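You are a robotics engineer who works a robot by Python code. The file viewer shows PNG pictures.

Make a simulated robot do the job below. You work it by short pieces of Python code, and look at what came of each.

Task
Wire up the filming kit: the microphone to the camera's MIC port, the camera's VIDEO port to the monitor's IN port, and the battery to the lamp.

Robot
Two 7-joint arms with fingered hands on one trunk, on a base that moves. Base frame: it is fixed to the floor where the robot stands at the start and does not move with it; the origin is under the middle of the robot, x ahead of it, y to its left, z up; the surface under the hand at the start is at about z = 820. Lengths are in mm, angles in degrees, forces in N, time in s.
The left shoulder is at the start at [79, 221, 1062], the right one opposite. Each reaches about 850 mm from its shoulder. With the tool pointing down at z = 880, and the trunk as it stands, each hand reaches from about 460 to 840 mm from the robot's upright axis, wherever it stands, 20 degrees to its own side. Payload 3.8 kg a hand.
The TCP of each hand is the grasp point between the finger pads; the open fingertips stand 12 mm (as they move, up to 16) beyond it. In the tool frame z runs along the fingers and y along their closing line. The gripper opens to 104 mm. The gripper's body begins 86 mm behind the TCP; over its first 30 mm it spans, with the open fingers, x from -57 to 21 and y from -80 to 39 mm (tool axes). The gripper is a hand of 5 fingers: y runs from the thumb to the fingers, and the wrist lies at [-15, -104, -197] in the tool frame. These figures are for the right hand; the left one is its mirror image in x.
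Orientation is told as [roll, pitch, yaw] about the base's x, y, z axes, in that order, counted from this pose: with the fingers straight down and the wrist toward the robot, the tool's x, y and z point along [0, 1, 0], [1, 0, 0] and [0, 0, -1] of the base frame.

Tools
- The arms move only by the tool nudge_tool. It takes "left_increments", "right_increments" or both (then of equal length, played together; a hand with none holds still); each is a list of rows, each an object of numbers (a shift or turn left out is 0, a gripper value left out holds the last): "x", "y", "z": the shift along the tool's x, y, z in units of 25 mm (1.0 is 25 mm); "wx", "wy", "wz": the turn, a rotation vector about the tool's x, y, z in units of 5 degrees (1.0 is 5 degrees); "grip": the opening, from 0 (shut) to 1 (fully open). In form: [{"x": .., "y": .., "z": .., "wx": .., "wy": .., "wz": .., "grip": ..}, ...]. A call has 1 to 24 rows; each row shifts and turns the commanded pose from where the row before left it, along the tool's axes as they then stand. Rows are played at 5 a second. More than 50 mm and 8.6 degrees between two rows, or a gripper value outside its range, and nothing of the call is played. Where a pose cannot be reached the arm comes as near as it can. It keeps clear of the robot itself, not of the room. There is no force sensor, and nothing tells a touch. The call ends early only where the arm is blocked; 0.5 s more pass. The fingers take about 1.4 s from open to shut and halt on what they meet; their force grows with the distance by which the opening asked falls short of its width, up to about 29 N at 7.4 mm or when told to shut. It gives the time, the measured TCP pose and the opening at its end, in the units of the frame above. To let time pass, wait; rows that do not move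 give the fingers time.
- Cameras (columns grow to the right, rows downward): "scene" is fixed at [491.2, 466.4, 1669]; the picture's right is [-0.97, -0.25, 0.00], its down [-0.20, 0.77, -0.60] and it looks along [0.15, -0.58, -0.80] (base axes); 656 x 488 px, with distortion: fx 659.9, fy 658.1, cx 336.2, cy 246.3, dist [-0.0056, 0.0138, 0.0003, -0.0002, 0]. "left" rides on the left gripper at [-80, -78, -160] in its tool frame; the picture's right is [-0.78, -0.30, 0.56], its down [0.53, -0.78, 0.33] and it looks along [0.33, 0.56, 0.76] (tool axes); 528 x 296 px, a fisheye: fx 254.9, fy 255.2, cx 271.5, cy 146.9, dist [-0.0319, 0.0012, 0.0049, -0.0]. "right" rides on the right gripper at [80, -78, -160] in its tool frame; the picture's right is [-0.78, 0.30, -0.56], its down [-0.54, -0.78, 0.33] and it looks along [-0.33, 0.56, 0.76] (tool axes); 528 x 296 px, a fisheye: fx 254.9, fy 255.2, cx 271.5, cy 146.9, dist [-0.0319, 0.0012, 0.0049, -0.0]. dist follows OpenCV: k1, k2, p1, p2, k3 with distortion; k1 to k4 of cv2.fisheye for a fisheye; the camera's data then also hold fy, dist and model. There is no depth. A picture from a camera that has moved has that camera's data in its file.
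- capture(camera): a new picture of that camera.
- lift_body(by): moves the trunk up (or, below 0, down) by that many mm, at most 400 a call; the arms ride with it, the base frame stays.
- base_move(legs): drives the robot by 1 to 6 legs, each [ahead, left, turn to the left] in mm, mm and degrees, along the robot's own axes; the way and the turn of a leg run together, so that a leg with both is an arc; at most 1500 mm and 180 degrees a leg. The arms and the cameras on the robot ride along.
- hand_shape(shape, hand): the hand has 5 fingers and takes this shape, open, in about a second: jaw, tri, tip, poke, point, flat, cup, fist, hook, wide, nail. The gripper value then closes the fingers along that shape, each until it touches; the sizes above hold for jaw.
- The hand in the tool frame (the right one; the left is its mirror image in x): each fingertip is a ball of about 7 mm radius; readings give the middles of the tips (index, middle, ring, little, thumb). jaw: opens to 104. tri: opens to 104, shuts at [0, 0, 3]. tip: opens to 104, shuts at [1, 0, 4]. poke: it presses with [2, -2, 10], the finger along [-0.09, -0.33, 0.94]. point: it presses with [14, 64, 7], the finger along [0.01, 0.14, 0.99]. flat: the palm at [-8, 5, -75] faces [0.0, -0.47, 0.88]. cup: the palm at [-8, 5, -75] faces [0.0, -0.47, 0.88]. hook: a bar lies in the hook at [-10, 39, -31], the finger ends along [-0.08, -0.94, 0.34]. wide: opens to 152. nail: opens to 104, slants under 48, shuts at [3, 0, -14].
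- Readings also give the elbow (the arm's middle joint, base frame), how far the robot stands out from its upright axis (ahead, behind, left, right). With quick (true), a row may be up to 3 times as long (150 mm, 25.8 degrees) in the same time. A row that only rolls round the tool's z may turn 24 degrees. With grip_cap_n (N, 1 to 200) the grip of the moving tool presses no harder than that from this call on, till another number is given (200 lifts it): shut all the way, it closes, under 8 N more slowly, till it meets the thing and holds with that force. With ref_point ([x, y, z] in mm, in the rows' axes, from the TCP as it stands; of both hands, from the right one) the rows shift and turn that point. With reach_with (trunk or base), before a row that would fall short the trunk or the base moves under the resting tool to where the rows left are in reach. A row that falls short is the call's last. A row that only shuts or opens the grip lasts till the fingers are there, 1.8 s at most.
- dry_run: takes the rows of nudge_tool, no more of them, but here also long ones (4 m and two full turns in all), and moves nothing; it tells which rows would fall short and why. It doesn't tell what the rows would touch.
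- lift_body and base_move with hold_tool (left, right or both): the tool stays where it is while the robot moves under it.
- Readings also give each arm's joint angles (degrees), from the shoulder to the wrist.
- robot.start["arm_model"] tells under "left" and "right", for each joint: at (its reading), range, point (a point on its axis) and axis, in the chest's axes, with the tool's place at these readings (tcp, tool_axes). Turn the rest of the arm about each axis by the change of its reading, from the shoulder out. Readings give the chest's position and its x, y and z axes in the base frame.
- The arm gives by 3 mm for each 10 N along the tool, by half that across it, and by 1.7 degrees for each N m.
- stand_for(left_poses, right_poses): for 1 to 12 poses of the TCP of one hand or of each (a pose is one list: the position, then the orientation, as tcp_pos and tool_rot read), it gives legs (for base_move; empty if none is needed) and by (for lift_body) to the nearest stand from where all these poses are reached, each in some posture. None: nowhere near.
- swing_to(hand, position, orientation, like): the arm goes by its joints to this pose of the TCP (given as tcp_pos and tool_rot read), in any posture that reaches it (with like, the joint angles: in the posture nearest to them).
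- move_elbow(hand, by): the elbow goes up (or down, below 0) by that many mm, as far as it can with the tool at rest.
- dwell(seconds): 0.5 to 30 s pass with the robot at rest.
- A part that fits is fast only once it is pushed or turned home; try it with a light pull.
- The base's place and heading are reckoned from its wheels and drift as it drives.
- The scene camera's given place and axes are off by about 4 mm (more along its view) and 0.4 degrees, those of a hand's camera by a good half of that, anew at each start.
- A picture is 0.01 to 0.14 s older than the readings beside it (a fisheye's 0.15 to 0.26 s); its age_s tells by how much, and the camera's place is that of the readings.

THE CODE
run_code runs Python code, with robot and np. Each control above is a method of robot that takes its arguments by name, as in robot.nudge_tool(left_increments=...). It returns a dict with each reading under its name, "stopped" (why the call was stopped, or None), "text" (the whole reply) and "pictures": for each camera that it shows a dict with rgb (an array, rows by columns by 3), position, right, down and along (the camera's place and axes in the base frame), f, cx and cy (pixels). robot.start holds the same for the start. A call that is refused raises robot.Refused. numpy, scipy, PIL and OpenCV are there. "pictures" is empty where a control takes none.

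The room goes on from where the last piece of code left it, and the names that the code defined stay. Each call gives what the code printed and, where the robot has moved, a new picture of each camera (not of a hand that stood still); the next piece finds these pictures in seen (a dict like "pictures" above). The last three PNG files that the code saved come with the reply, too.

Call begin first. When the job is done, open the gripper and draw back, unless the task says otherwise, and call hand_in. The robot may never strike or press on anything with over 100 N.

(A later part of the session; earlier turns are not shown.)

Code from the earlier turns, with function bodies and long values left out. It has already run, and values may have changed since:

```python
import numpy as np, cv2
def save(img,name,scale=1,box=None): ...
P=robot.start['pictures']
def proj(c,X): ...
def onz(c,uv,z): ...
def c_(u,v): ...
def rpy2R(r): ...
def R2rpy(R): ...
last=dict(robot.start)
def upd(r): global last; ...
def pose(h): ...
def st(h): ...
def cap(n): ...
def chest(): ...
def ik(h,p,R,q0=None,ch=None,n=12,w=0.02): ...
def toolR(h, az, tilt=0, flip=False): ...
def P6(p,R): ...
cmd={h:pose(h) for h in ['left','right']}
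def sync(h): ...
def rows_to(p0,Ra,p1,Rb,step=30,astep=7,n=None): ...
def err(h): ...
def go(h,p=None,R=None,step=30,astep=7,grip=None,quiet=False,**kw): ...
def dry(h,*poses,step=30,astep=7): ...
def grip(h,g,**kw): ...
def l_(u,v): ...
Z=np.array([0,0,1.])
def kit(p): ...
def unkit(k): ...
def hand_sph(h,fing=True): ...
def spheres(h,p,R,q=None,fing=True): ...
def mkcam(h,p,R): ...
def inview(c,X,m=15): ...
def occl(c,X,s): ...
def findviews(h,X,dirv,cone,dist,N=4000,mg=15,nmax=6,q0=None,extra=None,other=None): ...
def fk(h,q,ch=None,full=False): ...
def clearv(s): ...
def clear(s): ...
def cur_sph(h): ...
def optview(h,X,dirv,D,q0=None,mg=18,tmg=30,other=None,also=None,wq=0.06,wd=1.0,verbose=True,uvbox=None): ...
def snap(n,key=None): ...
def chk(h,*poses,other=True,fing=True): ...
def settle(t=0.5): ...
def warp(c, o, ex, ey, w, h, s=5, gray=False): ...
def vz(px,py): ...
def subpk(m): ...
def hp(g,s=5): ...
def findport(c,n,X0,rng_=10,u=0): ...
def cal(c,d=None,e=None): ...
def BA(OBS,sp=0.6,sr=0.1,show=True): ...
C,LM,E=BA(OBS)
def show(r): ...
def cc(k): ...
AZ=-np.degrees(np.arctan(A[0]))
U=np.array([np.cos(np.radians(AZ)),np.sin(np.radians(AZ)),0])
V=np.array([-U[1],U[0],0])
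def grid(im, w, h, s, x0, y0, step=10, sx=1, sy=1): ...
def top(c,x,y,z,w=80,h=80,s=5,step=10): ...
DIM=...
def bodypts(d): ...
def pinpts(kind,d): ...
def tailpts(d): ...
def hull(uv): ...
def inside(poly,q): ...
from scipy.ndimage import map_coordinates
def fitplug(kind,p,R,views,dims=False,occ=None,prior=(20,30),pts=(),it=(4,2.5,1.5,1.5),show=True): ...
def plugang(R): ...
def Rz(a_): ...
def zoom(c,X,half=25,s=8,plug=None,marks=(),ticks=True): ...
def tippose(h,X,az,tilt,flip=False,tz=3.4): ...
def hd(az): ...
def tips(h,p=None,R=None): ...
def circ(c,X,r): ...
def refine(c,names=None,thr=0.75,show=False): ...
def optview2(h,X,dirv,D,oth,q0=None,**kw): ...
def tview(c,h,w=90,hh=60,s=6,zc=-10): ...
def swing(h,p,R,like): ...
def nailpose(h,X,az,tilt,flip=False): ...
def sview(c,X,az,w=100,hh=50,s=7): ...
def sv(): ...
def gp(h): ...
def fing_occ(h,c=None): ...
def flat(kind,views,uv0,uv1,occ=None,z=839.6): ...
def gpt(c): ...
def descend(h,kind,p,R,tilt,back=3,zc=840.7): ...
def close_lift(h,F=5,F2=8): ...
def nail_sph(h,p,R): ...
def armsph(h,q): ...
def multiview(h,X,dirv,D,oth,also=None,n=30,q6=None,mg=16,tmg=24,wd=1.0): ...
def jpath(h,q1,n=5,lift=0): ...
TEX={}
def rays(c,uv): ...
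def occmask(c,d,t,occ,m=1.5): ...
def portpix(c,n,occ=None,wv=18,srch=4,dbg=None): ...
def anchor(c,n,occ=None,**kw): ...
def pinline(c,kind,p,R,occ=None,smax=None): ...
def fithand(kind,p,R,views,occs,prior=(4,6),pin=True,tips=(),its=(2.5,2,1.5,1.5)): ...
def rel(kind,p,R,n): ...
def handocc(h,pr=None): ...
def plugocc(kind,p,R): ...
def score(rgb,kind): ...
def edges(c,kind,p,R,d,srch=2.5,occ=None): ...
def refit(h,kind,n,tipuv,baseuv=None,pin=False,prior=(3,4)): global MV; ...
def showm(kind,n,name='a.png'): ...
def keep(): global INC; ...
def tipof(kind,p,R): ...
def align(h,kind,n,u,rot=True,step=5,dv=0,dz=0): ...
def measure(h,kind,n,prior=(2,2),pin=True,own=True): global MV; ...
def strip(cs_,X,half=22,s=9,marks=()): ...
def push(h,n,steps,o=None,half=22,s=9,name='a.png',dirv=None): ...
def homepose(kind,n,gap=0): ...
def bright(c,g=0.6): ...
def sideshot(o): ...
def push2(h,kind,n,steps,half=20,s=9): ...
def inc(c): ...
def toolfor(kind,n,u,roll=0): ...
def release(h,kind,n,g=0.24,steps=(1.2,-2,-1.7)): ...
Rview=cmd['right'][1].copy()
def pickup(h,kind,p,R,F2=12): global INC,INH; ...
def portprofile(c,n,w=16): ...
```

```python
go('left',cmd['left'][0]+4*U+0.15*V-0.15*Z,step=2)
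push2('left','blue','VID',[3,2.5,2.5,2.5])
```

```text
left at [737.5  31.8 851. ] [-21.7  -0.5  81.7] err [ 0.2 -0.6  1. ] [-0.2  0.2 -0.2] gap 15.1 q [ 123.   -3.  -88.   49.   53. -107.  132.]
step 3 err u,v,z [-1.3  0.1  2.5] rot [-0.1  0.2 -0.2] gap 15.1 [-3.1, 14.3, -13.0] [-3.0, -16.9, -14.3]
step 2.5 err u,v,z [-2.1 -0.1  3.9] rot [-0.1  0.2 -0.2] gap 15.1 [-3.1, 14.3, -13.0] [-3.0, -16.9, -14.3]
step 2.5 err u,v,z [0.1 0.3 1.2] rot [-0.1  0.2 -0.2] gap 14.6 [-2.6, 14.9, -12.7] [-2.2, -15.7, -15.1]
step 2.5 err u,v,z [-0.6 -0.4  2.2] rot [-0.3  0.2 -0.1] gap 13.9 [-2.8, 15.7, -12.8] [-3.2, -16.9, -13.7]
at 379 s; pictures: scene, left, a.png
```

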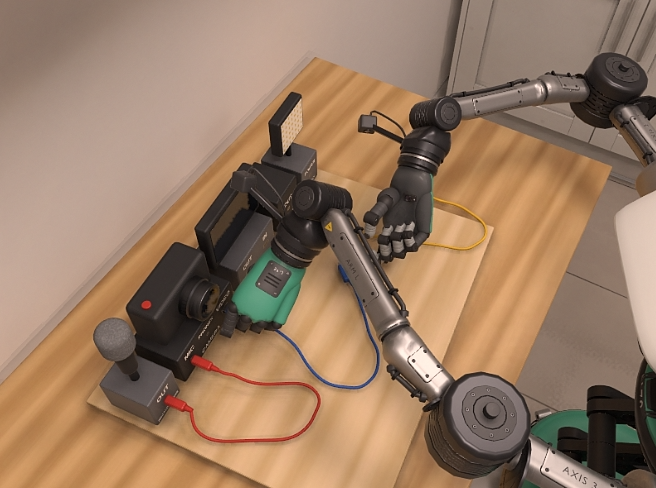

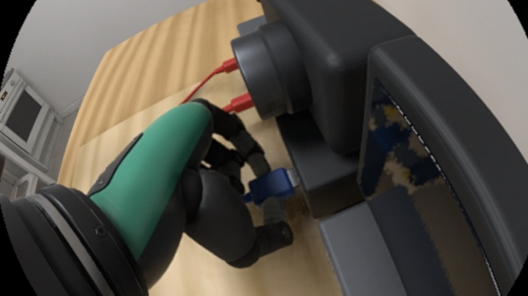

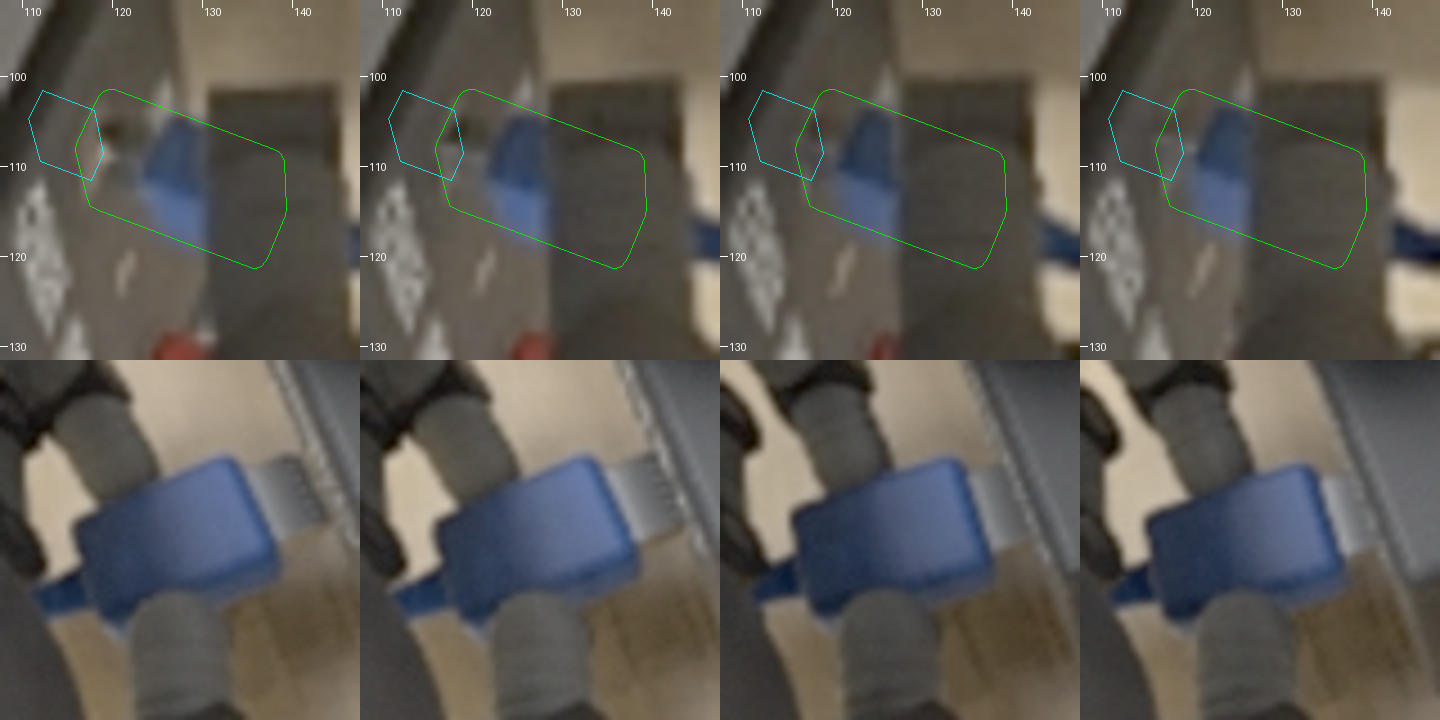

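```python
push2('left','blue','VID',[1.5,1.5,1.5])
```

```text
step 1.5 err u,v,z [-1.8 -0.   3.3] rot [-0.1  0.2 -0. ] gap 13.9 [-4.9, 13.9, -12.4] [-2.5, -15.9, -15.8]
step 1.5 err u,v,z [-1.8  0.3  2.7] rot [-0.1  0.2 -0. ] gap 14.0 [-4.9, 13.9, -12.4] [-2.5, -15.9, -15.8]
step 1.5 err u,v,z [-2.9  0.4  2.8] rot [-0.1  0.2 -0. ] gap 13.9 [-4.9, 13.9, -12.4] [-2.5, -15.9, -15.8]
at 383 s; pictures: scene, a.png
```

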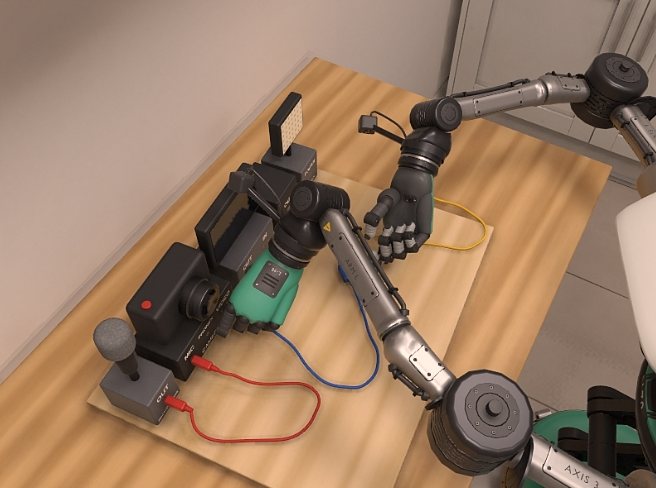

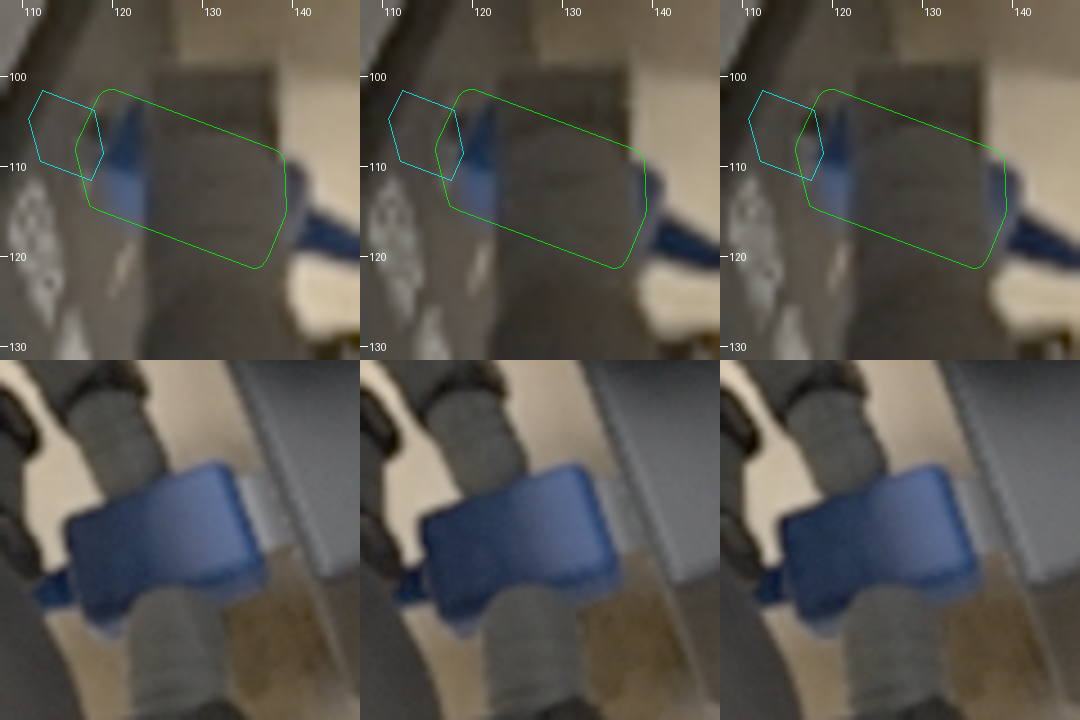

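```python
def shift(a_,b_,box):
    x0,y0,x1,y1=box; ga=a_.astype(np.float32).mean(2);gb=b_.astype(np.float32).mean(2); m=4
    x,y,sc=subpk(cv2.matchTemplate(cv2.resize(gb[y0-m:y1+m,x0-m:x1+m],None,fx=4,fy=4,interpolation=cv2.INTER_CUBIC),cv2.resize(ga[y0:y1,x0:x1],None,fx=4,fy=4,interpolation=cv2.INTER_CUBIC),cv2.TM_CCOEFF_NORMED)); return round(x/4-m,2),round(y/4-m,2),round(float(sc),2)
REG=dict(redbtn=(125,285,165,325),michead=(90,315,140,365),camtop=(155,238,195,270),boardcorner=(82,385,112,412),lamp=(270,90,305,125),table=(300,50,335,75),montop=(195,200,225,240))
def moved():
    s=snap('scene')['rgb']; print({k:shift(P['scene']['rgb'],s,b_) for k,b_ in REG.items()})
moved()
a1=sideshot('right'); print(portpix(a1,'PH'),portpix(MV[0][1],'PH'),portpix(a1,'OUT'),portpix(MV[0][1],'OUT'))
```

```text
{'redbtn': (np.float64(-0.04), np.float64(-0.04), 1.0), 'michead': (np.float64(-0.02), np.float64(-0.01), 1.0), 'camtop': (np.float64(-0.04), np.float64(-0.03), 1.0), 'boardcorner': (np.float64(-0.02), np.float64(-0.01), 1.0), 'lamp': (np.float64(-0.02), np.float64(-0.02), 1.0), 'table': (np.float64(-0.01), np.float64(-0.0), 1.0), 'montop': (np.float64(0.01), np.float64(0.01), 0.99)}
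(array([-0.3, -0.4]), np.float64(0.870630438022443)) (array([0.1, 0.1]), np.float64(0.9694077582730851)) (array([-0.5, -1. ]), np.float64(0.8623862115073206)) (array([0.1, 0.3]), np.float64(0.8370623904843237))
at 383 s; pictures: none, as the robot has not moved
```

```python
def sideshot(o,n=None):
    a_=cal(snap(o))
    for k in('position','right','down','along'): a_[k]=MV[0][1][k]
    ref=MV[0][1]; uv=proj(ref,SIDEREF)[0].round().astype(int); b_=(max(uv[0]-12,5),max(uv[1]-12,5),uv[0]+12,uv[1]+12)
    dx,dy,sc=shift(ref['rgb'],a_['rgb'],b_)
    if sc>.85: a_['cx']=a_['cx']+dx; a_['cy']=a_['cy']+dy
    return a_
SIDEREF=LM['VID']+26*Z-5*V
grip('left',0.0,grip_cap_n=29)
push2('left','blue','VID',[0,1.5,1.5])
```

```text
left gap 14.0 [[-3.5, 13.9, -14.0], [8.0, -1.7, -58.0], [25.6, -4.6, -64.7], [37.1, -5.2, -71.1], [-4.0, -15.7, -14.6]]
step 0 err u,v,z [-3.7 -1.3  2.1] rot [-0.3 -0.   0.1] gap 14.0 [-4.6, 13.2, -13.4] [-4.0, -15.7, -14.6]
step 1.5 err u,v,z [-4.  -0.7  2. ] rot [-0.2  0.1 -0. ] gap 14.0 [-4.6, 13.2, -13.4] [-4.0, -15.7, -14.6]
step 1.5 err u,v,z [-3.1  0.3  2.4] rot [-0.1  0.2 -0.1] gap 14.0 [-4.6, 13.2, -13.4] [-4.0, -15.7, -14.6]
at 386 s; pictures: scene, left, a.png
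```

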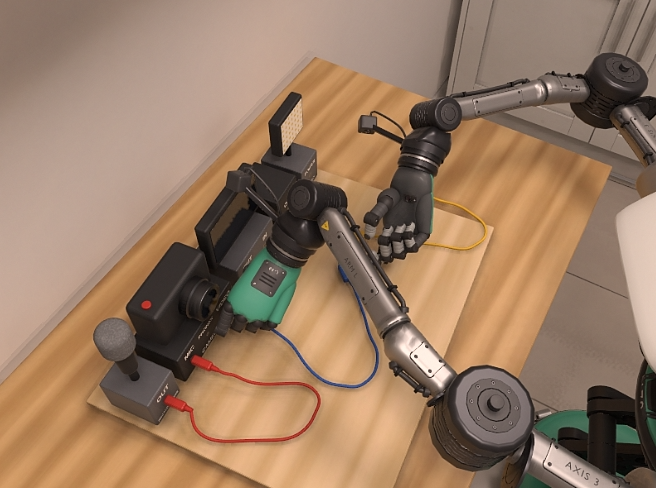

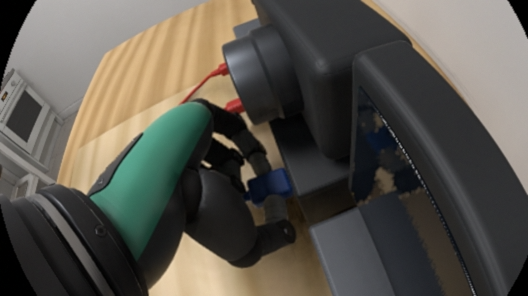

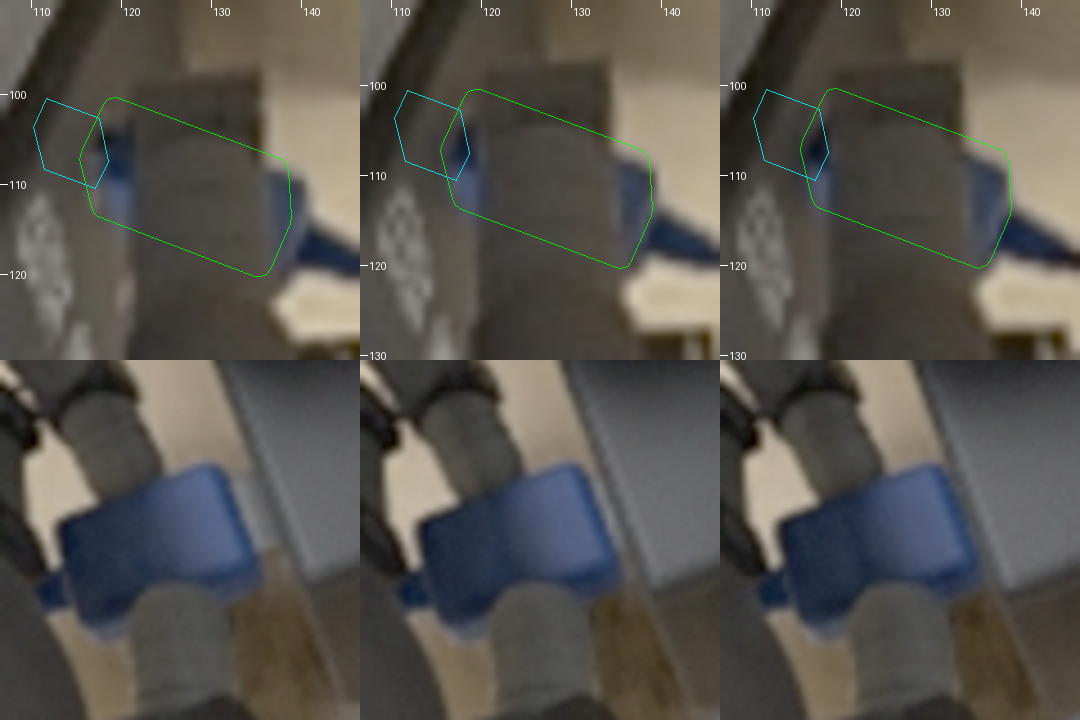

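```python
release('left','blue','VID',g=0.32,steps=(1.2,-2.3,-1.8)); moved()
```

```text
step 1.2 err u,v,z [-3.6  0.   2.7] rot [-0.1  0.2 -0.1] gap 14.0 [-4.6, 13.2, -13.4] [-4.0, -15.7, -14.6]
step -2.3 err u,v,z [-1.5  0.2  2.8] rot [-0.1  0.2 -0.1] gap 14.0 [-4.6, 13.2, -13.4] [-4.0, -15.7, -14.6]
step -1.8 err u,v,z [-0.2  0.2  2.7] rot [-0.3  0.1 -0. ] gap 14.0 [-4.6, 13.2, -13.4] [-4.9, -15.6, -15.2]
left gap 33.5 [[-1.7, 24.7, -13.9], [7.9, -2.7, -47.7], [25.0, -7.0, -56.2], [37.2, -7.6, -64.7], [-1.7, -24.8, -15.3]]
left at [744.8  29.8 871.4] [-21.7  -0.6  81.8] err [-0.5 -1.3  1.4] [-0.1  0.2 -0.1] gap 33.5 q [ 126.   -6.  -89.   42.   55. -106.  128.]
left at [710.   36.2 884.7] [-21.7  -0.6  81.8] err [-0.8 -0.5 -0.3] [-0.1  0.2 -0.1] gap 33.5 q [ 128.    2.  -88.   58.   58. -112.  135.]
{'redbtn': (np.float64(-0.04), np.float64(-0.04), 1.0), 'michead': (np.float64(-0.04), np.float64(-0.02), 1.0), 'camtop': (np.float64(-0.04), np.float64(-0.03), 1.0), 'boardcorner': (np.float64(-0.02), np.float64(-0.01), 1.0), 'lamp': (np.float64(-0.02), np.float64(-0.02), 1.0), 'table': (np.float64(-0.0), np.float64(0.0), 1.0), 'montop': (np.float64(-0.0), np.float64(-0.03), 1.0)}
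at 394 s; pictures: scene, left, a.png
```

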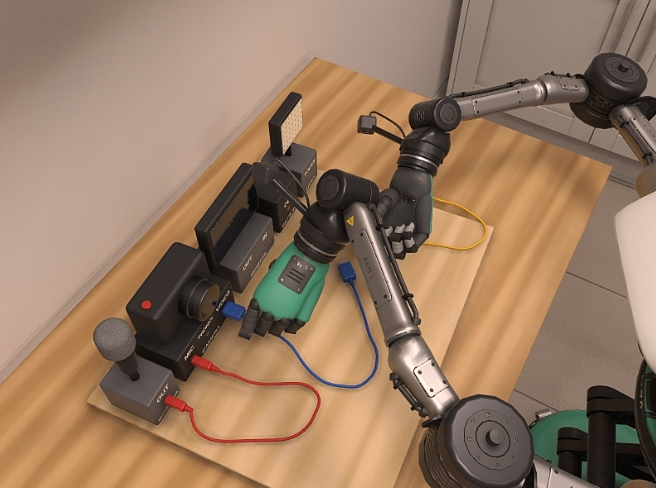

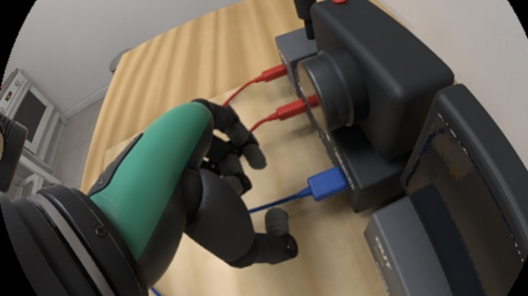

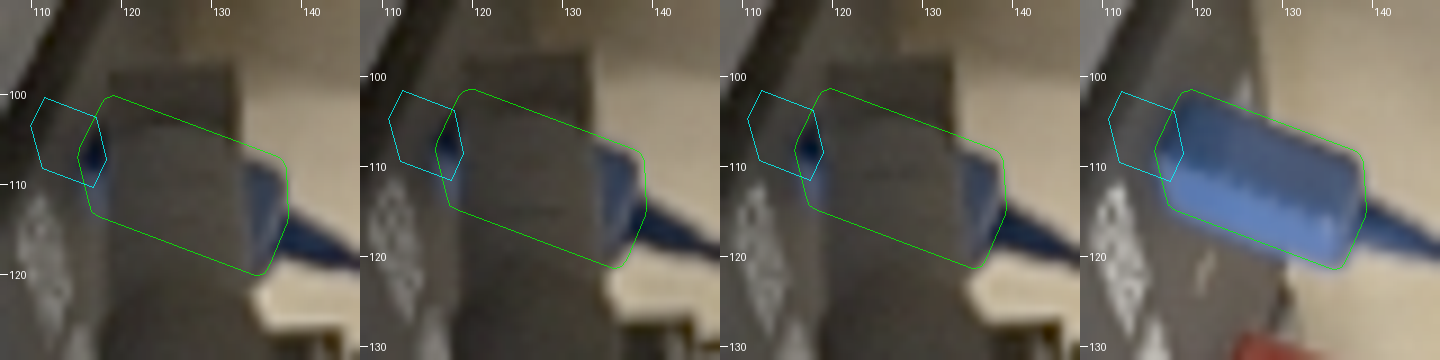

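```python
cs=cal(snap('scene')); cr=cal(snap('right'))
pB,RB,_=fitplug('blue',(614.1,-94.6,839.6),Rz(-52),[cs],prior=(np.array([4,4,.1]),np.array([.3,.3,10])),it=(3,2.5,2,1.5))
az=plugang(RB)[0]
for a_ in (az,-35,-20,-10):
  for tilt in (23,30):
    g=nailpose('right',np.array([*pB[:2],841.5]),a_,tilt); o=ik('right',*g,n=8); print('right grasp',round(a_),tilt,[(np.round(x[0]).astype(int).tolist(),round(x[2])) for x in o[:3]])
for h in ('left','right'):
    ins=nailpose(h,LM['IN']-17.5*U+4*Z,AZ,23); g=nailpose(h,np.array([*pB[:2],841.5]),az,23)
    r=robot.stand_for(**{h+'_poses':[P6(*ins),P6(ins[0]-30*U,ins[1]),P6(*g)]}); print(h,r['text'])
    o=ik(h,*ins,n=8); print([(np.round(x[0]).astype(int).tolist(),round(x[2])) for x in o[:3]])
print(last['stands out'],last['trunk travel left (down, up)'])
```

```text
blue c [616.  -96.5 839.6] az/el/roll [-55.9   0.    0. ] n [36] rms 0.13 
right grasp -56 23 [([143, -10, -141, 49, -48, 115, 9], 0)]
right grasp -56 30 [([143, -12, -140, 51, 128, -115, -166], 0)]
right grasp -35 23 [([146, 0, -127, 68, -68, 110, 3], 5)]
right grasp -35 30 []
right grasp -20 23 [([147, 6, -123, 80, -77, 106, -4], 9)]
right grasp -20 30 [([148, 6, -123, 84, -81, 105, 3], 10)]
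right grasp -10 23 [([146, 11, -118, 87, 95, -104, 172], 0)]
right grasp -10 30 [([147, 11, -119, 92, -90, 103, -2], 12)]
left legs: [[0.0, -150.0, 0.0], [0.0, 0.0, -15.0]]
by: 0.0
[]
right legs: [[75.0, 150.0, 0.0]]
by: 0.0
[]
[720.0, 320.0, 292.0, 539.0] [-50.0, 406.0]
at 394 s; pictures: scene
```

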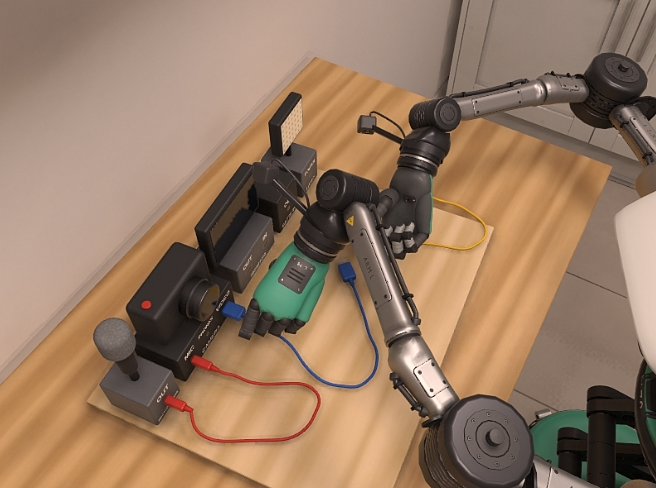

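```python
def chs(dx,dy,dth):
    cp,cR=chest(); Rm=Rz(dth); return Rm@cp+np.array([dx,dy,0]),Rm@cR
qL=[125,-3,-88,49,53,-107,132]; qR=[137,12,-111,59,79,-106,143]
ins=nailpose('left',LM['IN']-17.5*U+4*Z+5*U,AZ,23)
for mv_ in [(0,0,0),(0,-60,0),(0,-100,0),(-15,-120,0),(0,0,-12),(0,-50,-8),(30,-50,0),(50,0,-5)]:
    out=[]
    for du in (0,-35):
        q,e,m=ik('left',ins[0]+du*U,ins[1],q0=qL,ch=chs(*mv_))[0]; out.append((np.round(q).astype(int).tolist(),round(e,1),round(m)))
    print(mv_,out)
for n in ('IN','bat','lamp'):
  for tilt in (20,25,30):
    ins=nailpose('right',LM[n]-13*U+4*Z,AZ,tilt); out=[]
    for du in (0,-35):
        q,e,m=ik('right',ins[0]+du*U,ins[1],q0=qR)[0]; out.append((np.round(q).astype(int).tolist(),round(e,1),round(m)))
    print(n,tilt,out)
```

```text
(0, 0, 0) [([124, -23, -90, 29, 55, -100, 133], np.float64(25.2), 0), ([125, -23, -90, 32, 57, -106, 135], np.float64(7.3), 0)]
(0, -60, 0) [([124, -20, -89, 26, 53, -102, 128], np.float64(0.0), 3), ([125, -9, -89, 50, 57, -110, 139], np.float64(0.0), 5)]
(0, -100, 0) [([124, -7, -89, 45, 55, -105, 133], np.float64(0.0), 10), ([125, 0, -90, 61, 58, -111, 140], np.float64(0.0), 4)]
(-15, -120, 0) [([124, -6, -90, 43, 54, -103, 130], np.float64(0.0), 12), ([125, 2, -90, 60, 57, -109, 138], np.float64(0.0), 6)]
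(0, 0, -12) [([124, -5, -90, 42, 55, -110, 138], np.float64(0.0), 5), ([125, 2, -91, 58, 60, -115, 146], np.float64(0.0), 0)]
(0, -50, -8) [([124, -1, -90, 50, 56, -110, 138], np.float64(0.0), 5), ([125, 5, -91, 64, 60, -114, 145], np.float64(0.0), 1)]
(30, -50, 0) [([125, -14, -89, 43, 56, -108, 136], np.float64(0.0), 7), ([125, -7, -89, 59, 60, -114, 145], np.float64(0.0), 1)]
(50, 0, -5) [([125, -12, -89, 46, 58, -113, 142], np.float64(0.0), 2), ([129, -7, -94, 61, 67, -115, 151], np.float64(0.0), 0)]
IN 20 [([132, -3, -111, 41, 80, -107, 141], np.float64(0.0), 8), ([136, 3, -111, 57, 83, -109, 150], np.float64(0.0), 6)]
IN 25 [([134, 0, -111, 49, 78, -105, 148], np.float64(0.0), 10), ([137, 5, -111, 63, 81, -107, 156], np.float64(0.0), 8)]
IN 30 [([134, 2, -112, 55, 75, -104, 154], np.float64(0.0), 11), ([137, 6, -111, 68, 78, -106, 161], np.float64(0.0), 9)]
bat 20 [([137, 13, -112, 61, 80, -105, 145], np.float64(0.0), 10), ([140, 18, -112, 73, 82, -107, 152], np.float64(0.0), 8)]
bat 25 [([137, 16, -112, 67, 77, -104, 150], np.float64(0.0), 11), ([140, 19, -112, 78, 79, -106, 157], np.float64(0.0), 9)]
bat 30 [([138, 17, -113, 72, 74, -102, 156], np.float64(0.0), 13), ([140, 21, -112, 82, 75, -105, 162], np.float64(0.0), 10)]
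lamp 20 [([139, 27, -114, 73, 77, -103, 143], np.float64(0.0), 12), ([142, 31, -114, 84, 78, -106, 149], np.float64(0.0), 9)]
lamp 25 [([140, 29, -114, 78, 73, -102, 149], np.float64(0.0), 13), ([142, 33, -114, 88, 75, -105, 154], np.float64(0.0), 10)]
lamp 30 [([140, 31, -114, 83, 70, -101, 154], np.float64(0.0), 14), ([142, 35, -114, 92, 71, -104, 158], np.float64(0.0), 11)]
at 394 s; pictures: none, as the robot has not moved
```

```python
for x,y in [(620,-60),(620,-90),(650,-50),(650,-75),(680,-60)]:
    s='%d %d '%(x,y)
    for a_ in (-5,10,25):
        best=None
        for tilt in (15,25,33):
            q,e,m=ik('left',*nailpose('left',(x,y,842),a_,tilt),q0=qL)[0]
            if best is None or m-5*e>best[0]: best=(m-5*e,tilt)
        q,e,m=ik('right',*nailpose('right',(x,y,842),a_,23),q0=qR)[0]
        s+=' | az %d L %.0f(t%d) R %.0f'%(a_,best[0],best[1],m-5*e)
    print(s)
```

```text
620 -60  | az -5 L -0(t15) R 3 | az 10 L -0(t25) R 11 | az 25 L -72(t25) R 18
620 -90  | az -5 L -0(t25) R 4 | az 10 L -3(t33) R 12 | az 25 L -153(t25) R 19
650 -50  | az -5 L -0(t25) R 7 | az 10 L -0(t33) R 13 | az 25 L -78(t33) R 20
650 -75  | az -5 L 0(t33) R 7 | az 10 L -0(t33) R 14 | az 25 L -144(t33) R 21
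680 -60  | az -5 L 4(t33) R 8 | az 10 L -9(t33) R 15 | az 25 L -141(t33) R 23
at 394 s; pictures: none, as the robot has not moved
```

```python
W=[((570,-250,965),Rview),((560,-330,975),Rview)]
res=chk('right',*W); print(dry('right',*W))
for w in W:
    if not go('right',*w,step=25): break
TILT=28; az=plugang(RB)[0]
g=nailpose('left',np.array([*(pB-2*hd(az))[:2],841.5]),az,TILT)
W=[nailpose('left',(660,0,925),-25,TILT),nailpose('left',(620,-90,905),az,TILT),(g[0]+30*Z,g[1]),g,(g[0]+20*Z,g[1]),nailpose('left',(620,-95,858),-25,TILT),nailpose('left',(678,-70,858),-4,TILT),nailpose('left',(678,-70,842),-4,TILT)]
res=chk('left',*W,fing=False); print(dry('left',*W))
```

```text
seg table/dev/other [50. 78. 54.] ikerr 0.0 jmargin 18 q [118.  79. -76.  93. 146. -81. 130.]
  seg table/dev/other [ 79. 146. 174.] ikerr 0.0 jmargin 17 q [116.  81. -72.  82. 146. -93. 125.]
every row is in reach
right fingertips at the last pose, as now bent (base frame): [[554.0, -341.0, 953.0], [540.0, -374.0, 975.0], [522.0, -379.0, 980.0], [510.0, -382.0, 983.0], [562.0, -348.0, 992.0]]
right at [ 567.8 -249.6  965.3] [-117.1   76.4  137.9] err [-2.2  0.4  0.3] [0.3 0.2 0.1] gap 25.5 q [121.  79. -80.  94. 147. -80. 130.]
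right at [ 560.4 -329.6  974. ] [-117.1   76.4  137.9] err [ 0.4  0.4 -1. ] [0.3 0.2 0.1] gap 25.5 q [121.  81. -77.  82. 147. -93. 124.]
  seg table/dev/other [ 66.  60. 223.] ikerr 0.0 jmargin 5 q [ 133.   12.  -89.   84.   63. -106.  139.]
  seg table/dev/other [ 58.  89. 179.] ikerr 0.0 jmargin 14 q [133.  13. -90.  94.  63. -88. 125.]
  seg table/dev/other [ 24.  98. 162.] ikerr 0.0 jmargin 27 q [130.  12. -92.  96.  60. -87. 129.]
  seg table/dev/other [ -6. 100. 154.] ikerr 0.0 jmargin 29 q [127.  12. -94.  98.  57. -86. 131.]
  seg table/dev/other [  4. 100. 157.] ikerr 0.0 jmargin 28 q [129.  12. -92.  97.  59. -87. 129.]
  seg table/dev/other [ 11. 102. 130.] ikerr 0.0 jmargin 10 q [ 131.   -4.  -96.   79.   66. -105.  151.]
  seg table/dev/other [ 11.  62. 101.] ikerr 0.0 jmargin 6 q [ 129.  -17. -100.   47.   68. -108.  151.]
  seg table/dev/other [-5. 62. 97.] ikerr 0.0 jmargin 6 q [ 128.  -16. -102.   48.   69. -106.  153.]
every row is in reach
left fingertips at the last pose, as now bent (base frame): [[679.0, -46.0, 843.0], [653.0, -71.0, 868.0], [634.0, -74.0, 867.0], [621.0, -74.0, 868.0], [675.0, -95.0, 844.0]]
at 398 s; pictures: scene, right
```

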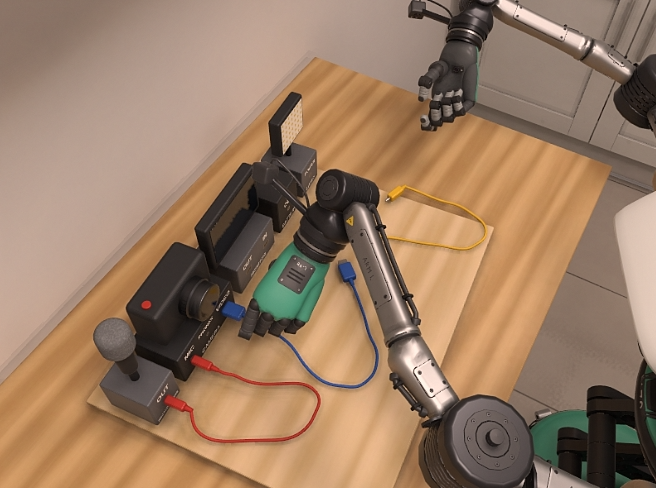

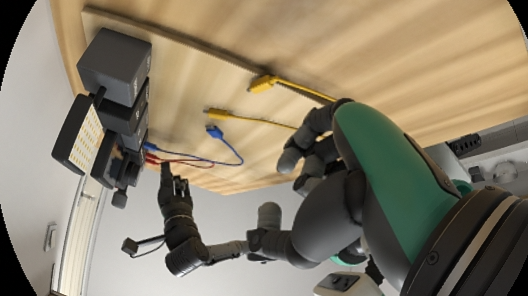

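```python
TILT=25
for w in [nailpose('left',(660,0,925),-25,TILT),nailpose('left',(620,-90,905),az,TILT)]:
    if not go('left',*w,step=22): break
grip('left',0.31,grip_cap_n=5)
c0,c1,pB,RB=descend('left','blue',pB,RB,TILT,back=2,zc=840.8)
save(np.hstack([zoom(c,gpt(c),45,7,('blue',pB,RB)) for c in (c0,c1)]),'b.png')
c1,c2=pickup('left','blue',pB,RB)
```

```text
left at [662.   -1.7 913.7] [-24.8   0.3  64.7] err [-1.1 -0.3  3.1] [-0.2  0.3 -0.3] gap 33.5 q [ 135.   10.  -90.   81.   66. -107.  136.]
left at [621.7 -92.2 893.2] [-25.2   0.2  34.1] err [-0.2  0.6  2.6] [-0.3  0.1 -0. ] gap 33.5 q [132.  11. -88.  91.  64. -91. 122.]
left gap 33.1 [[-1.7, 24.7, -13.9], [8.4, -3.0, -47.5], [24.7, -7.3, -55.4], [35.7, -8.4, -61.7], [-2.7, -24.2, -15.0]]
left at [ 616.7 -100.   851.7] [-25.3   0.2  34.3] err [-0.1 -2.3  3.3] [-0.4 -0.   0.2] gap 33.1 q [128.  11. -90.  94.  60. -90. 126.]
left at [615.3 -97.6 836.4] [-25.4   0.2  34.1] err [-1.5  0.1  2. ] [-0.4 -0.1 -0. ] gap 33.1 q [128.  11. -92.  95.  60. -88. 127.]
blue c [616.5 -96.3 839.8] az/el/roll [-55.9   0.1  -0. ] n [79] rms 0.76 
offset [-0.7 -1.1  2.4]
left at [616.8 -97.1 831.4] [-25.1   0.3  34.3] err [-1.2 -0.7  3.4] [-0.3  0.2  0.2] gap 33.1 q [128.  11. -92.  95.  59. -88. 128.]
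left at [616.8 -95.9 826.9] [-25.2   0.3  34.1] err [-1.2  0.5  2.9] [-0.3  0.1 -0. ] gap 33.4 q [127.  11. -92.  95.  59. -88. 128.]
left gap 21.1 [[-2.8, 14.6, -14.0], [8.4, -3.0, -47.5], [24.7, -7.3, -55.4], [35.7, -8.4, -61.7], [-3.4, -19.6, -15.1]]
left at [618.6 -95.8 836.2] [-25.1   0.2  34.2] err [0.6 0.6 2.2] [-0.2  0.1  0.1] gap 16.6 q [128.  11. -92.  95.  60. -88. 127.]
left gap 14.9 [[-2.9, 14.9, -12.4], [8.5, -3.3, -57.0], [24.8, -5.4, -63.6], [36.2, -6.5, -68.2], [-2.7, -17.0, -14.9]]
blue c [615.7 -97.2 839.8] az/el/roll [-57.7   0.5  -0. ] n [56] rms 0.24
at 409 s; pictures: scene, left, b.png, a.png
```

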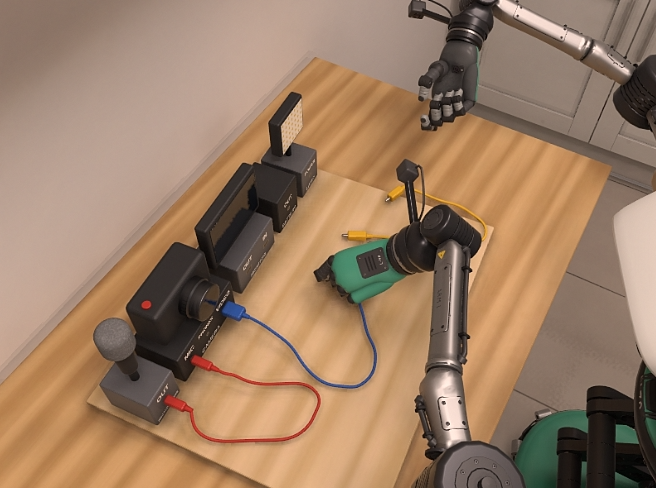

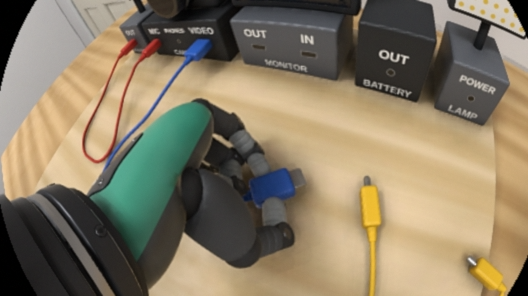

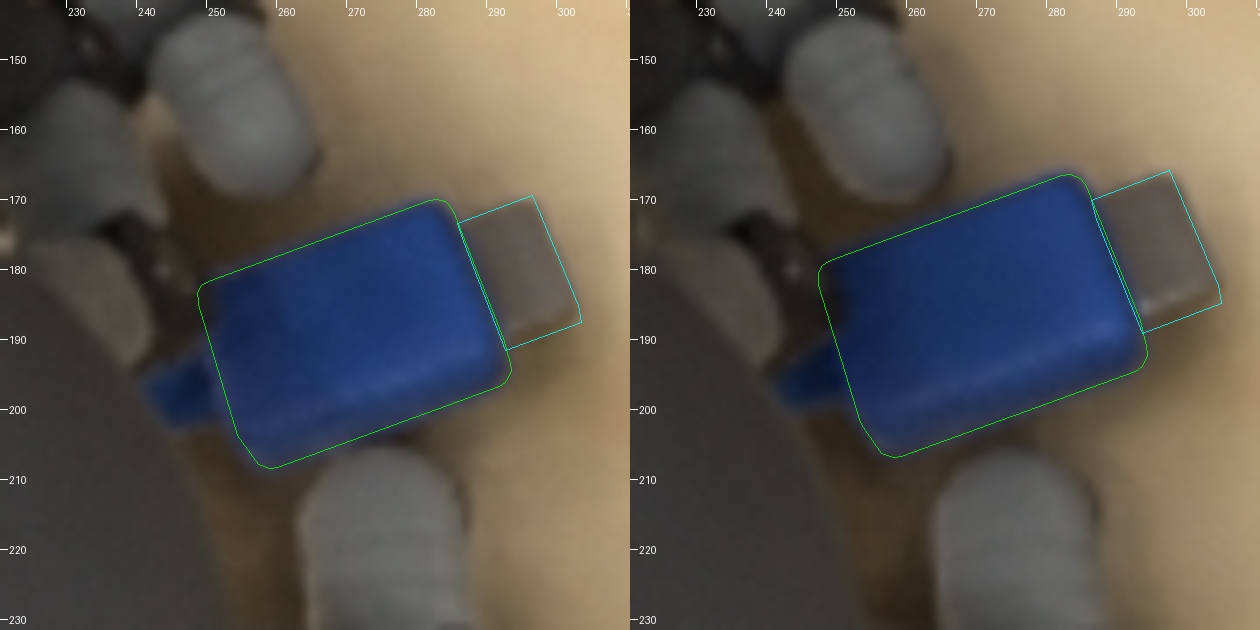

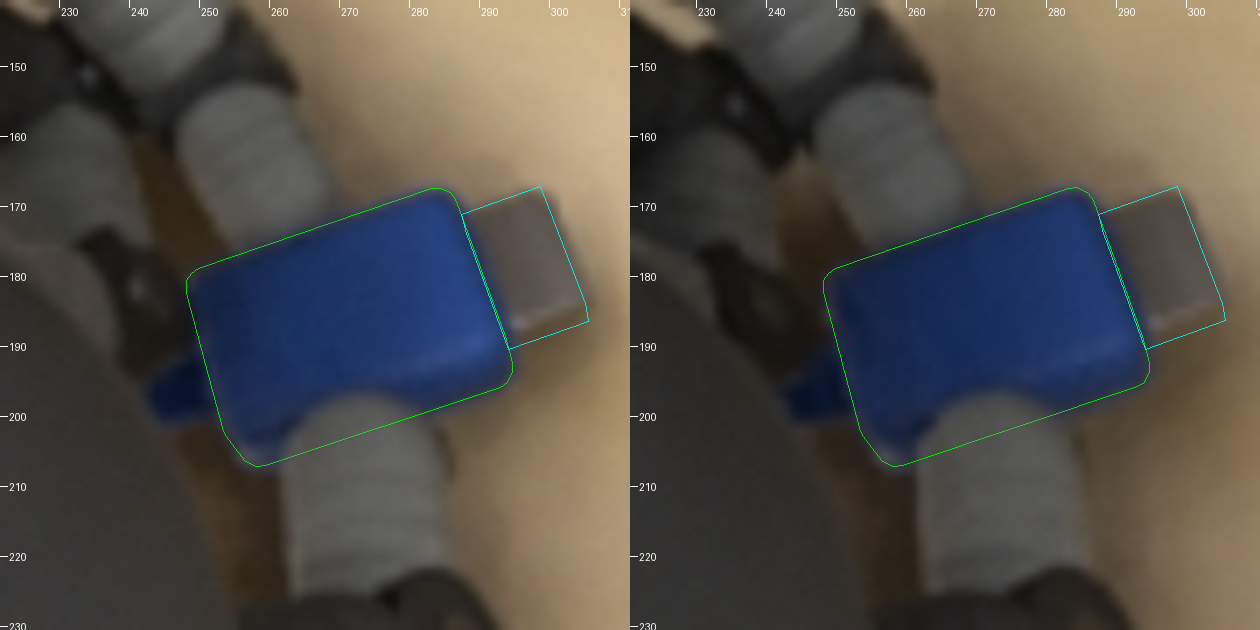

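```python
go('left',cmd['left'][0]+14*Z,step=8)
W=[nailpose('left',(630,-95,866),-25,TILT),toolfor('blue','IN',-30),toolfor('blue','IN',0),toolfor('blue','IN',14)]
print(dry('left',*W)); print(dry('left',*W[:2]))
print(robot.stand_for(left_poses=[P6(*w) for w in W[1:]])['text'])
cs=cal(snap('scene'))
for z in (200,300,400): print(z,onz(cs,(512,470),z),onz(cs,(530,420),z),onz(cs,(575,410),z))
```

```text
left at [617.9 -96.4 849.6] [-25.1   0.3  34.2] err [-0.1 -0.   1.6] [-0.3  0.2  0.1] gap 15.0 q [129.  11. -90.  94.  60. -89. 126.]
left hand would fall short: row 3, 4 (row 3: joint 2 at its end (1 is at the shoulder); short by 31.0 mm and 1.0 degrees; no clear posture reaches the last pose from here; it does with the base 100.0 mm ahead and 0.0 to the left; it does with the tool turned by [-22.0, -19.0, -9.0] degrees about the base axes; with reach_with the robot looks for a place from which the rows are in reach)
left fingertips at the last pose, as now bent (base frame): [[736.0, -80.0, 866.0], [706.0, -94.0, 901.0], [686.0, -94.0, 900.0], [674.0, -93.0, 900.0], [731.0, -112.0, 868.0]]
every row is in reach
left fingertips at the last pose, as now bent (base frame): [[692.0, -73.0, 866.0], [662.0, -87.0, 902.0], [643.0, -87.0, 901.0], [631.0, -86.0, 901.0], [687.0, -105.0, 868.0]]
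legs: [[0.0, -75.0, 0.0], [0.0, 0.0, -30.0]]
by: 0.0
200 [ 226.2 -103.4  200. ] [ 197.2 -231.6  200. ] [  96.7 -283.9  200. ]
300 [244.1 -64.7 300. ] [ 217.1 -184.1  300. ] [ 123.4 -232.8  300. ]
400 [262.  -25.9 400. ] [ 236.9 -136.6  400. ] [ 150.1 -181.8  400. ]
at 410 s; pictures: scene, left
```

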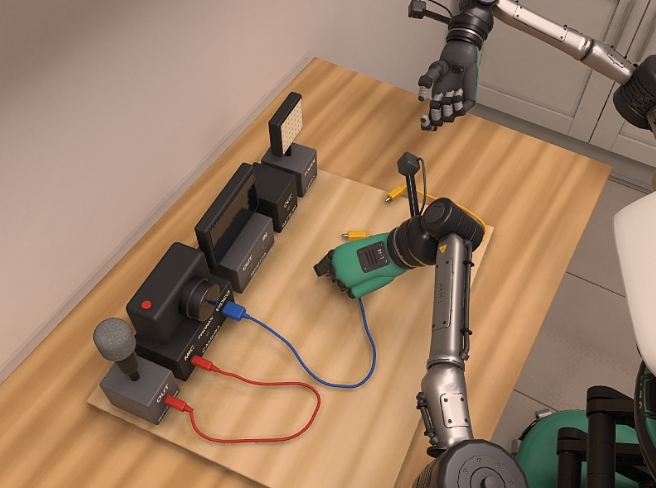

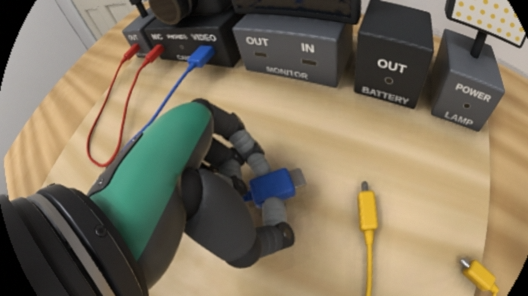

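```python
cb=refine(snap('left'),show=True); print(cb['position'],pose('left')[0])
r=upd(robot.base_move(legs=[[-8,-105,0]],hold_tool='left')); print(r['text'])
settle(); sync('left'); sync('right')
ca=cal(snap('left'))
for n in ('OUT','IN','bat','lamp'):
    uv,sc,X=findport(ca,n,LM[n],8); print(n,round(float(sc),2),kit(X)-kit(LM[n]))
```

```text
[ 557.5 -145.1 1026.8] [617.9 -96.4 849.6]
clock: 412.4
left_tcp_pos: [620.0, -98.0, 848.9]
left_tool_rot: [-24.9, 0.4, 34.2]
left_finger_gap: 15.0
left_shape: nail
left_fingertips: [[-2.9, 14.9, -12.4], [8.5, -3.3, -57.0], [24.8, -4.6, -64.4], [36.2, -6.5, -68.2], [-2.7, -17.0, -14.9]]
left_joint angles: [129.4, 30.5, -91.0, 107.5, 61.3, -86.2, 120.4]
left_elbow: [379.2, 237.8, 1002.9]
right_tcp_pos: [551.8, -435.1, 973.1]
right_tool_rot: [-117.0, 76.4, 138.0]
right_finger_gap: 25.5
right_shape: nail
right_fingertips: [[1.7, 19.9, -14.2], [-7.9, -4.3, -46.9], [-25.1, -7.2, -56.2], [-36.4, -8.2, -62.1], [3.0, -20.2, -14.2]]
right_joint angles: [121.2, 81.0, -76.9, 82.0, 147.4, -93.0, 124.8]
right_elbow: [193.8, -609.5, 949.8]
trunk travel left (down, up): [-48.0, 408.0]
robot x, y, heading: [-7.6, -106.4, -0.1]
stands out: [672.0, 330.0, 401.0, 583.0]
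chest position: [85.0, -106.0, 951.5]
chest axes: [[0.9082, -0.0014, -0.4185], [0.0017, 1.0, 0.0005], [0.4185, -0.0012, 0.9082]]
OUT 0.78 [-0.  -0.5  2.5]
IN 0.87 [-0.   0.1  2.5]
bat 0.85 [-0.   0.6  2.5]
lamp 0.74 [-0.   1.2  2.7]
at 413 s; pictures: scene, right
```

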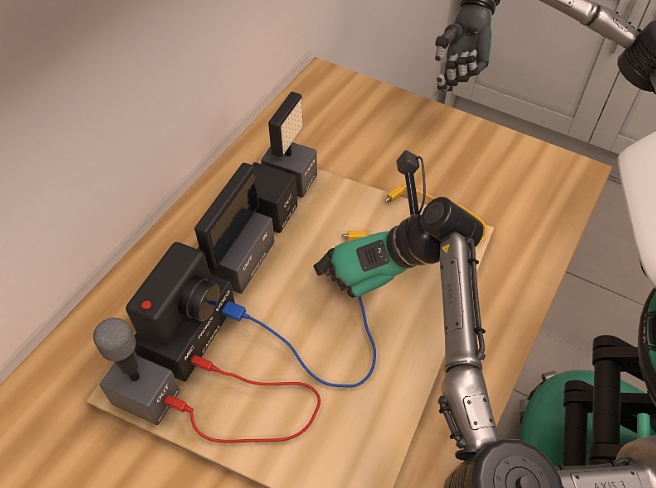

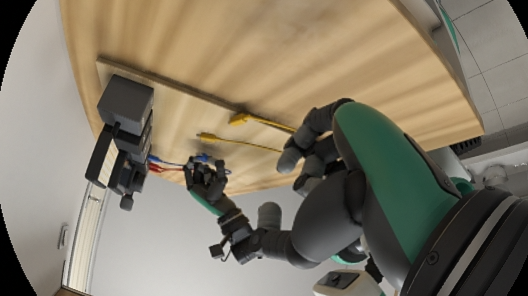

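```python
W=[nailpose('left',(640,-95,866),-25,TILT),toolfor('blue','IN',-28)]
res=chk('left',*W,toolfor('blue','IN',14),fing=False); print(dry('left',*W,toolfor('blue','IN',14)))
for w in W:
    if not go('left',*w,step=8,astep=3): break
grip('left',0.0,grip_cap_n=24)
pv=np.array([600,15,935.])-215*V
W=[((pv-80*V+15*Z),Rview),(pv,Rview)]
res=chk('right',*W); print(dry('right',*W))
if all(min(m)>12 and e<2 for m,e in res):
    for w in W: go('right',*w,step=18)
settle(); pp,RR,t=measure('left','blue','IN',prior=(3,3)); portprofile(MV[0][0],'IN')
```

```text
seg table/dev/other [ 18.  86. 223.] ikerr 0.0 jmargin 12 q [ 133.   14.  -96.   90.   66. -103.  144.]
  seg table/dev/other [ 19.  44. 196.] ikerr 0.0 jmargin 9 q [ 133.    1. -101.   64.   70. -106.  146.]
  seg table/dev/other [ 19.   2. 196.] ikerr 0.0 jmargin 12 q [ 131.   -7. -103.   45.   69. -100.  137.]
every row is in reach
left fingertips at the last pose, as now bent (base frame): [[735.0, -80.0, 864.0], [705.0, -94.0, 899.0], [685.0, -94.0, 898.0], [673.0, -93.0, 898.0], [730.0, -112.0, 865.0]]
left at [642.6 -95.6 850.7] [-25.2   0.   64.9] err [-0.5  0.8 -0.9] [-0.1 -0.2 -0.1] gap 15.0 q [ 130.   15.  -93.   91.   63. -105.  143.]
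left at [695.7 -89.8 852.1] [-24.8   0.   82.4] err [ 0.4 -1.   1.1] [-0.   0.1 -0.2] gap 15.0 q [ 128.    2.  -94.   64.   62. -109.  144.]
left gap 15.3 [[-2.9, 14.9, -12.4], [7.5, -1.7, -58.4], [24.2, -4.7, -64.8], [36.6, -6.1, -69.9], [-1.6, -18.1, -15.0]]
  seg table/dev/other [ 61. 153.  55.] ikerr 0.0 jmargin 17 q [115.  77. -74. 106. 143. -69. 138.]
  seg table/dev/other [ 40. 130.  14.] ikerr 0.0 jmargin 24 q [113.  68. -74. 109. 136. -59. 146.]
every row is in reach
right fingertips at the last pose, as now bent (base frame): [[561.0, -208.0, 914.0], [547.0, -241.0, 936.0], [529.0, -246.0, 942.0], [517.0, -249.0, 944.0], [568.0, -216.0, 953.0]]
right at [ 552.7 -276.7  951. ] [-117.1   76.5  138. ] err [-0.1 -0.5  1. ] [0.2 0.1 0.2] gap 25.5 q [116.  77. -75. 105. 143. -69. 138.]
right at [ 568.4 -197.6  934.3] [-117.    76.5  138. ] err [ 2.8 -0.4 -0.7] [0.2 0.1 0.1] gap 25.5 q [119.  68. -81. 108. 138. -58. 144.]
  anchor left [1.0, -3.45] 0.87
  anchor right [0.95, 1.74] 0.78
  fit n [26, 4] [0, 0] rms 0.85
  tip u,v,z [-28.96, -0.3, -0.72]  yaw/pitch/roll [0.4, -0.7, -0.5]
  in-hand image shift of tip [1.66, -0.55]
  port ends v -8.5 9.0 centre 0.25 contrast 19.2
[ 87.  87.  86.  85.  85.  85.  88.  94. 104. 108. 110. 109. 109. 111. 111. 110. 109. 109. 110. 112. 113. 114. 114. 113. 108. 100.  94.  93.  94.  93.  94.
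  95.  95.]
at 422 s; pictures: scene, right, left, a.png
```

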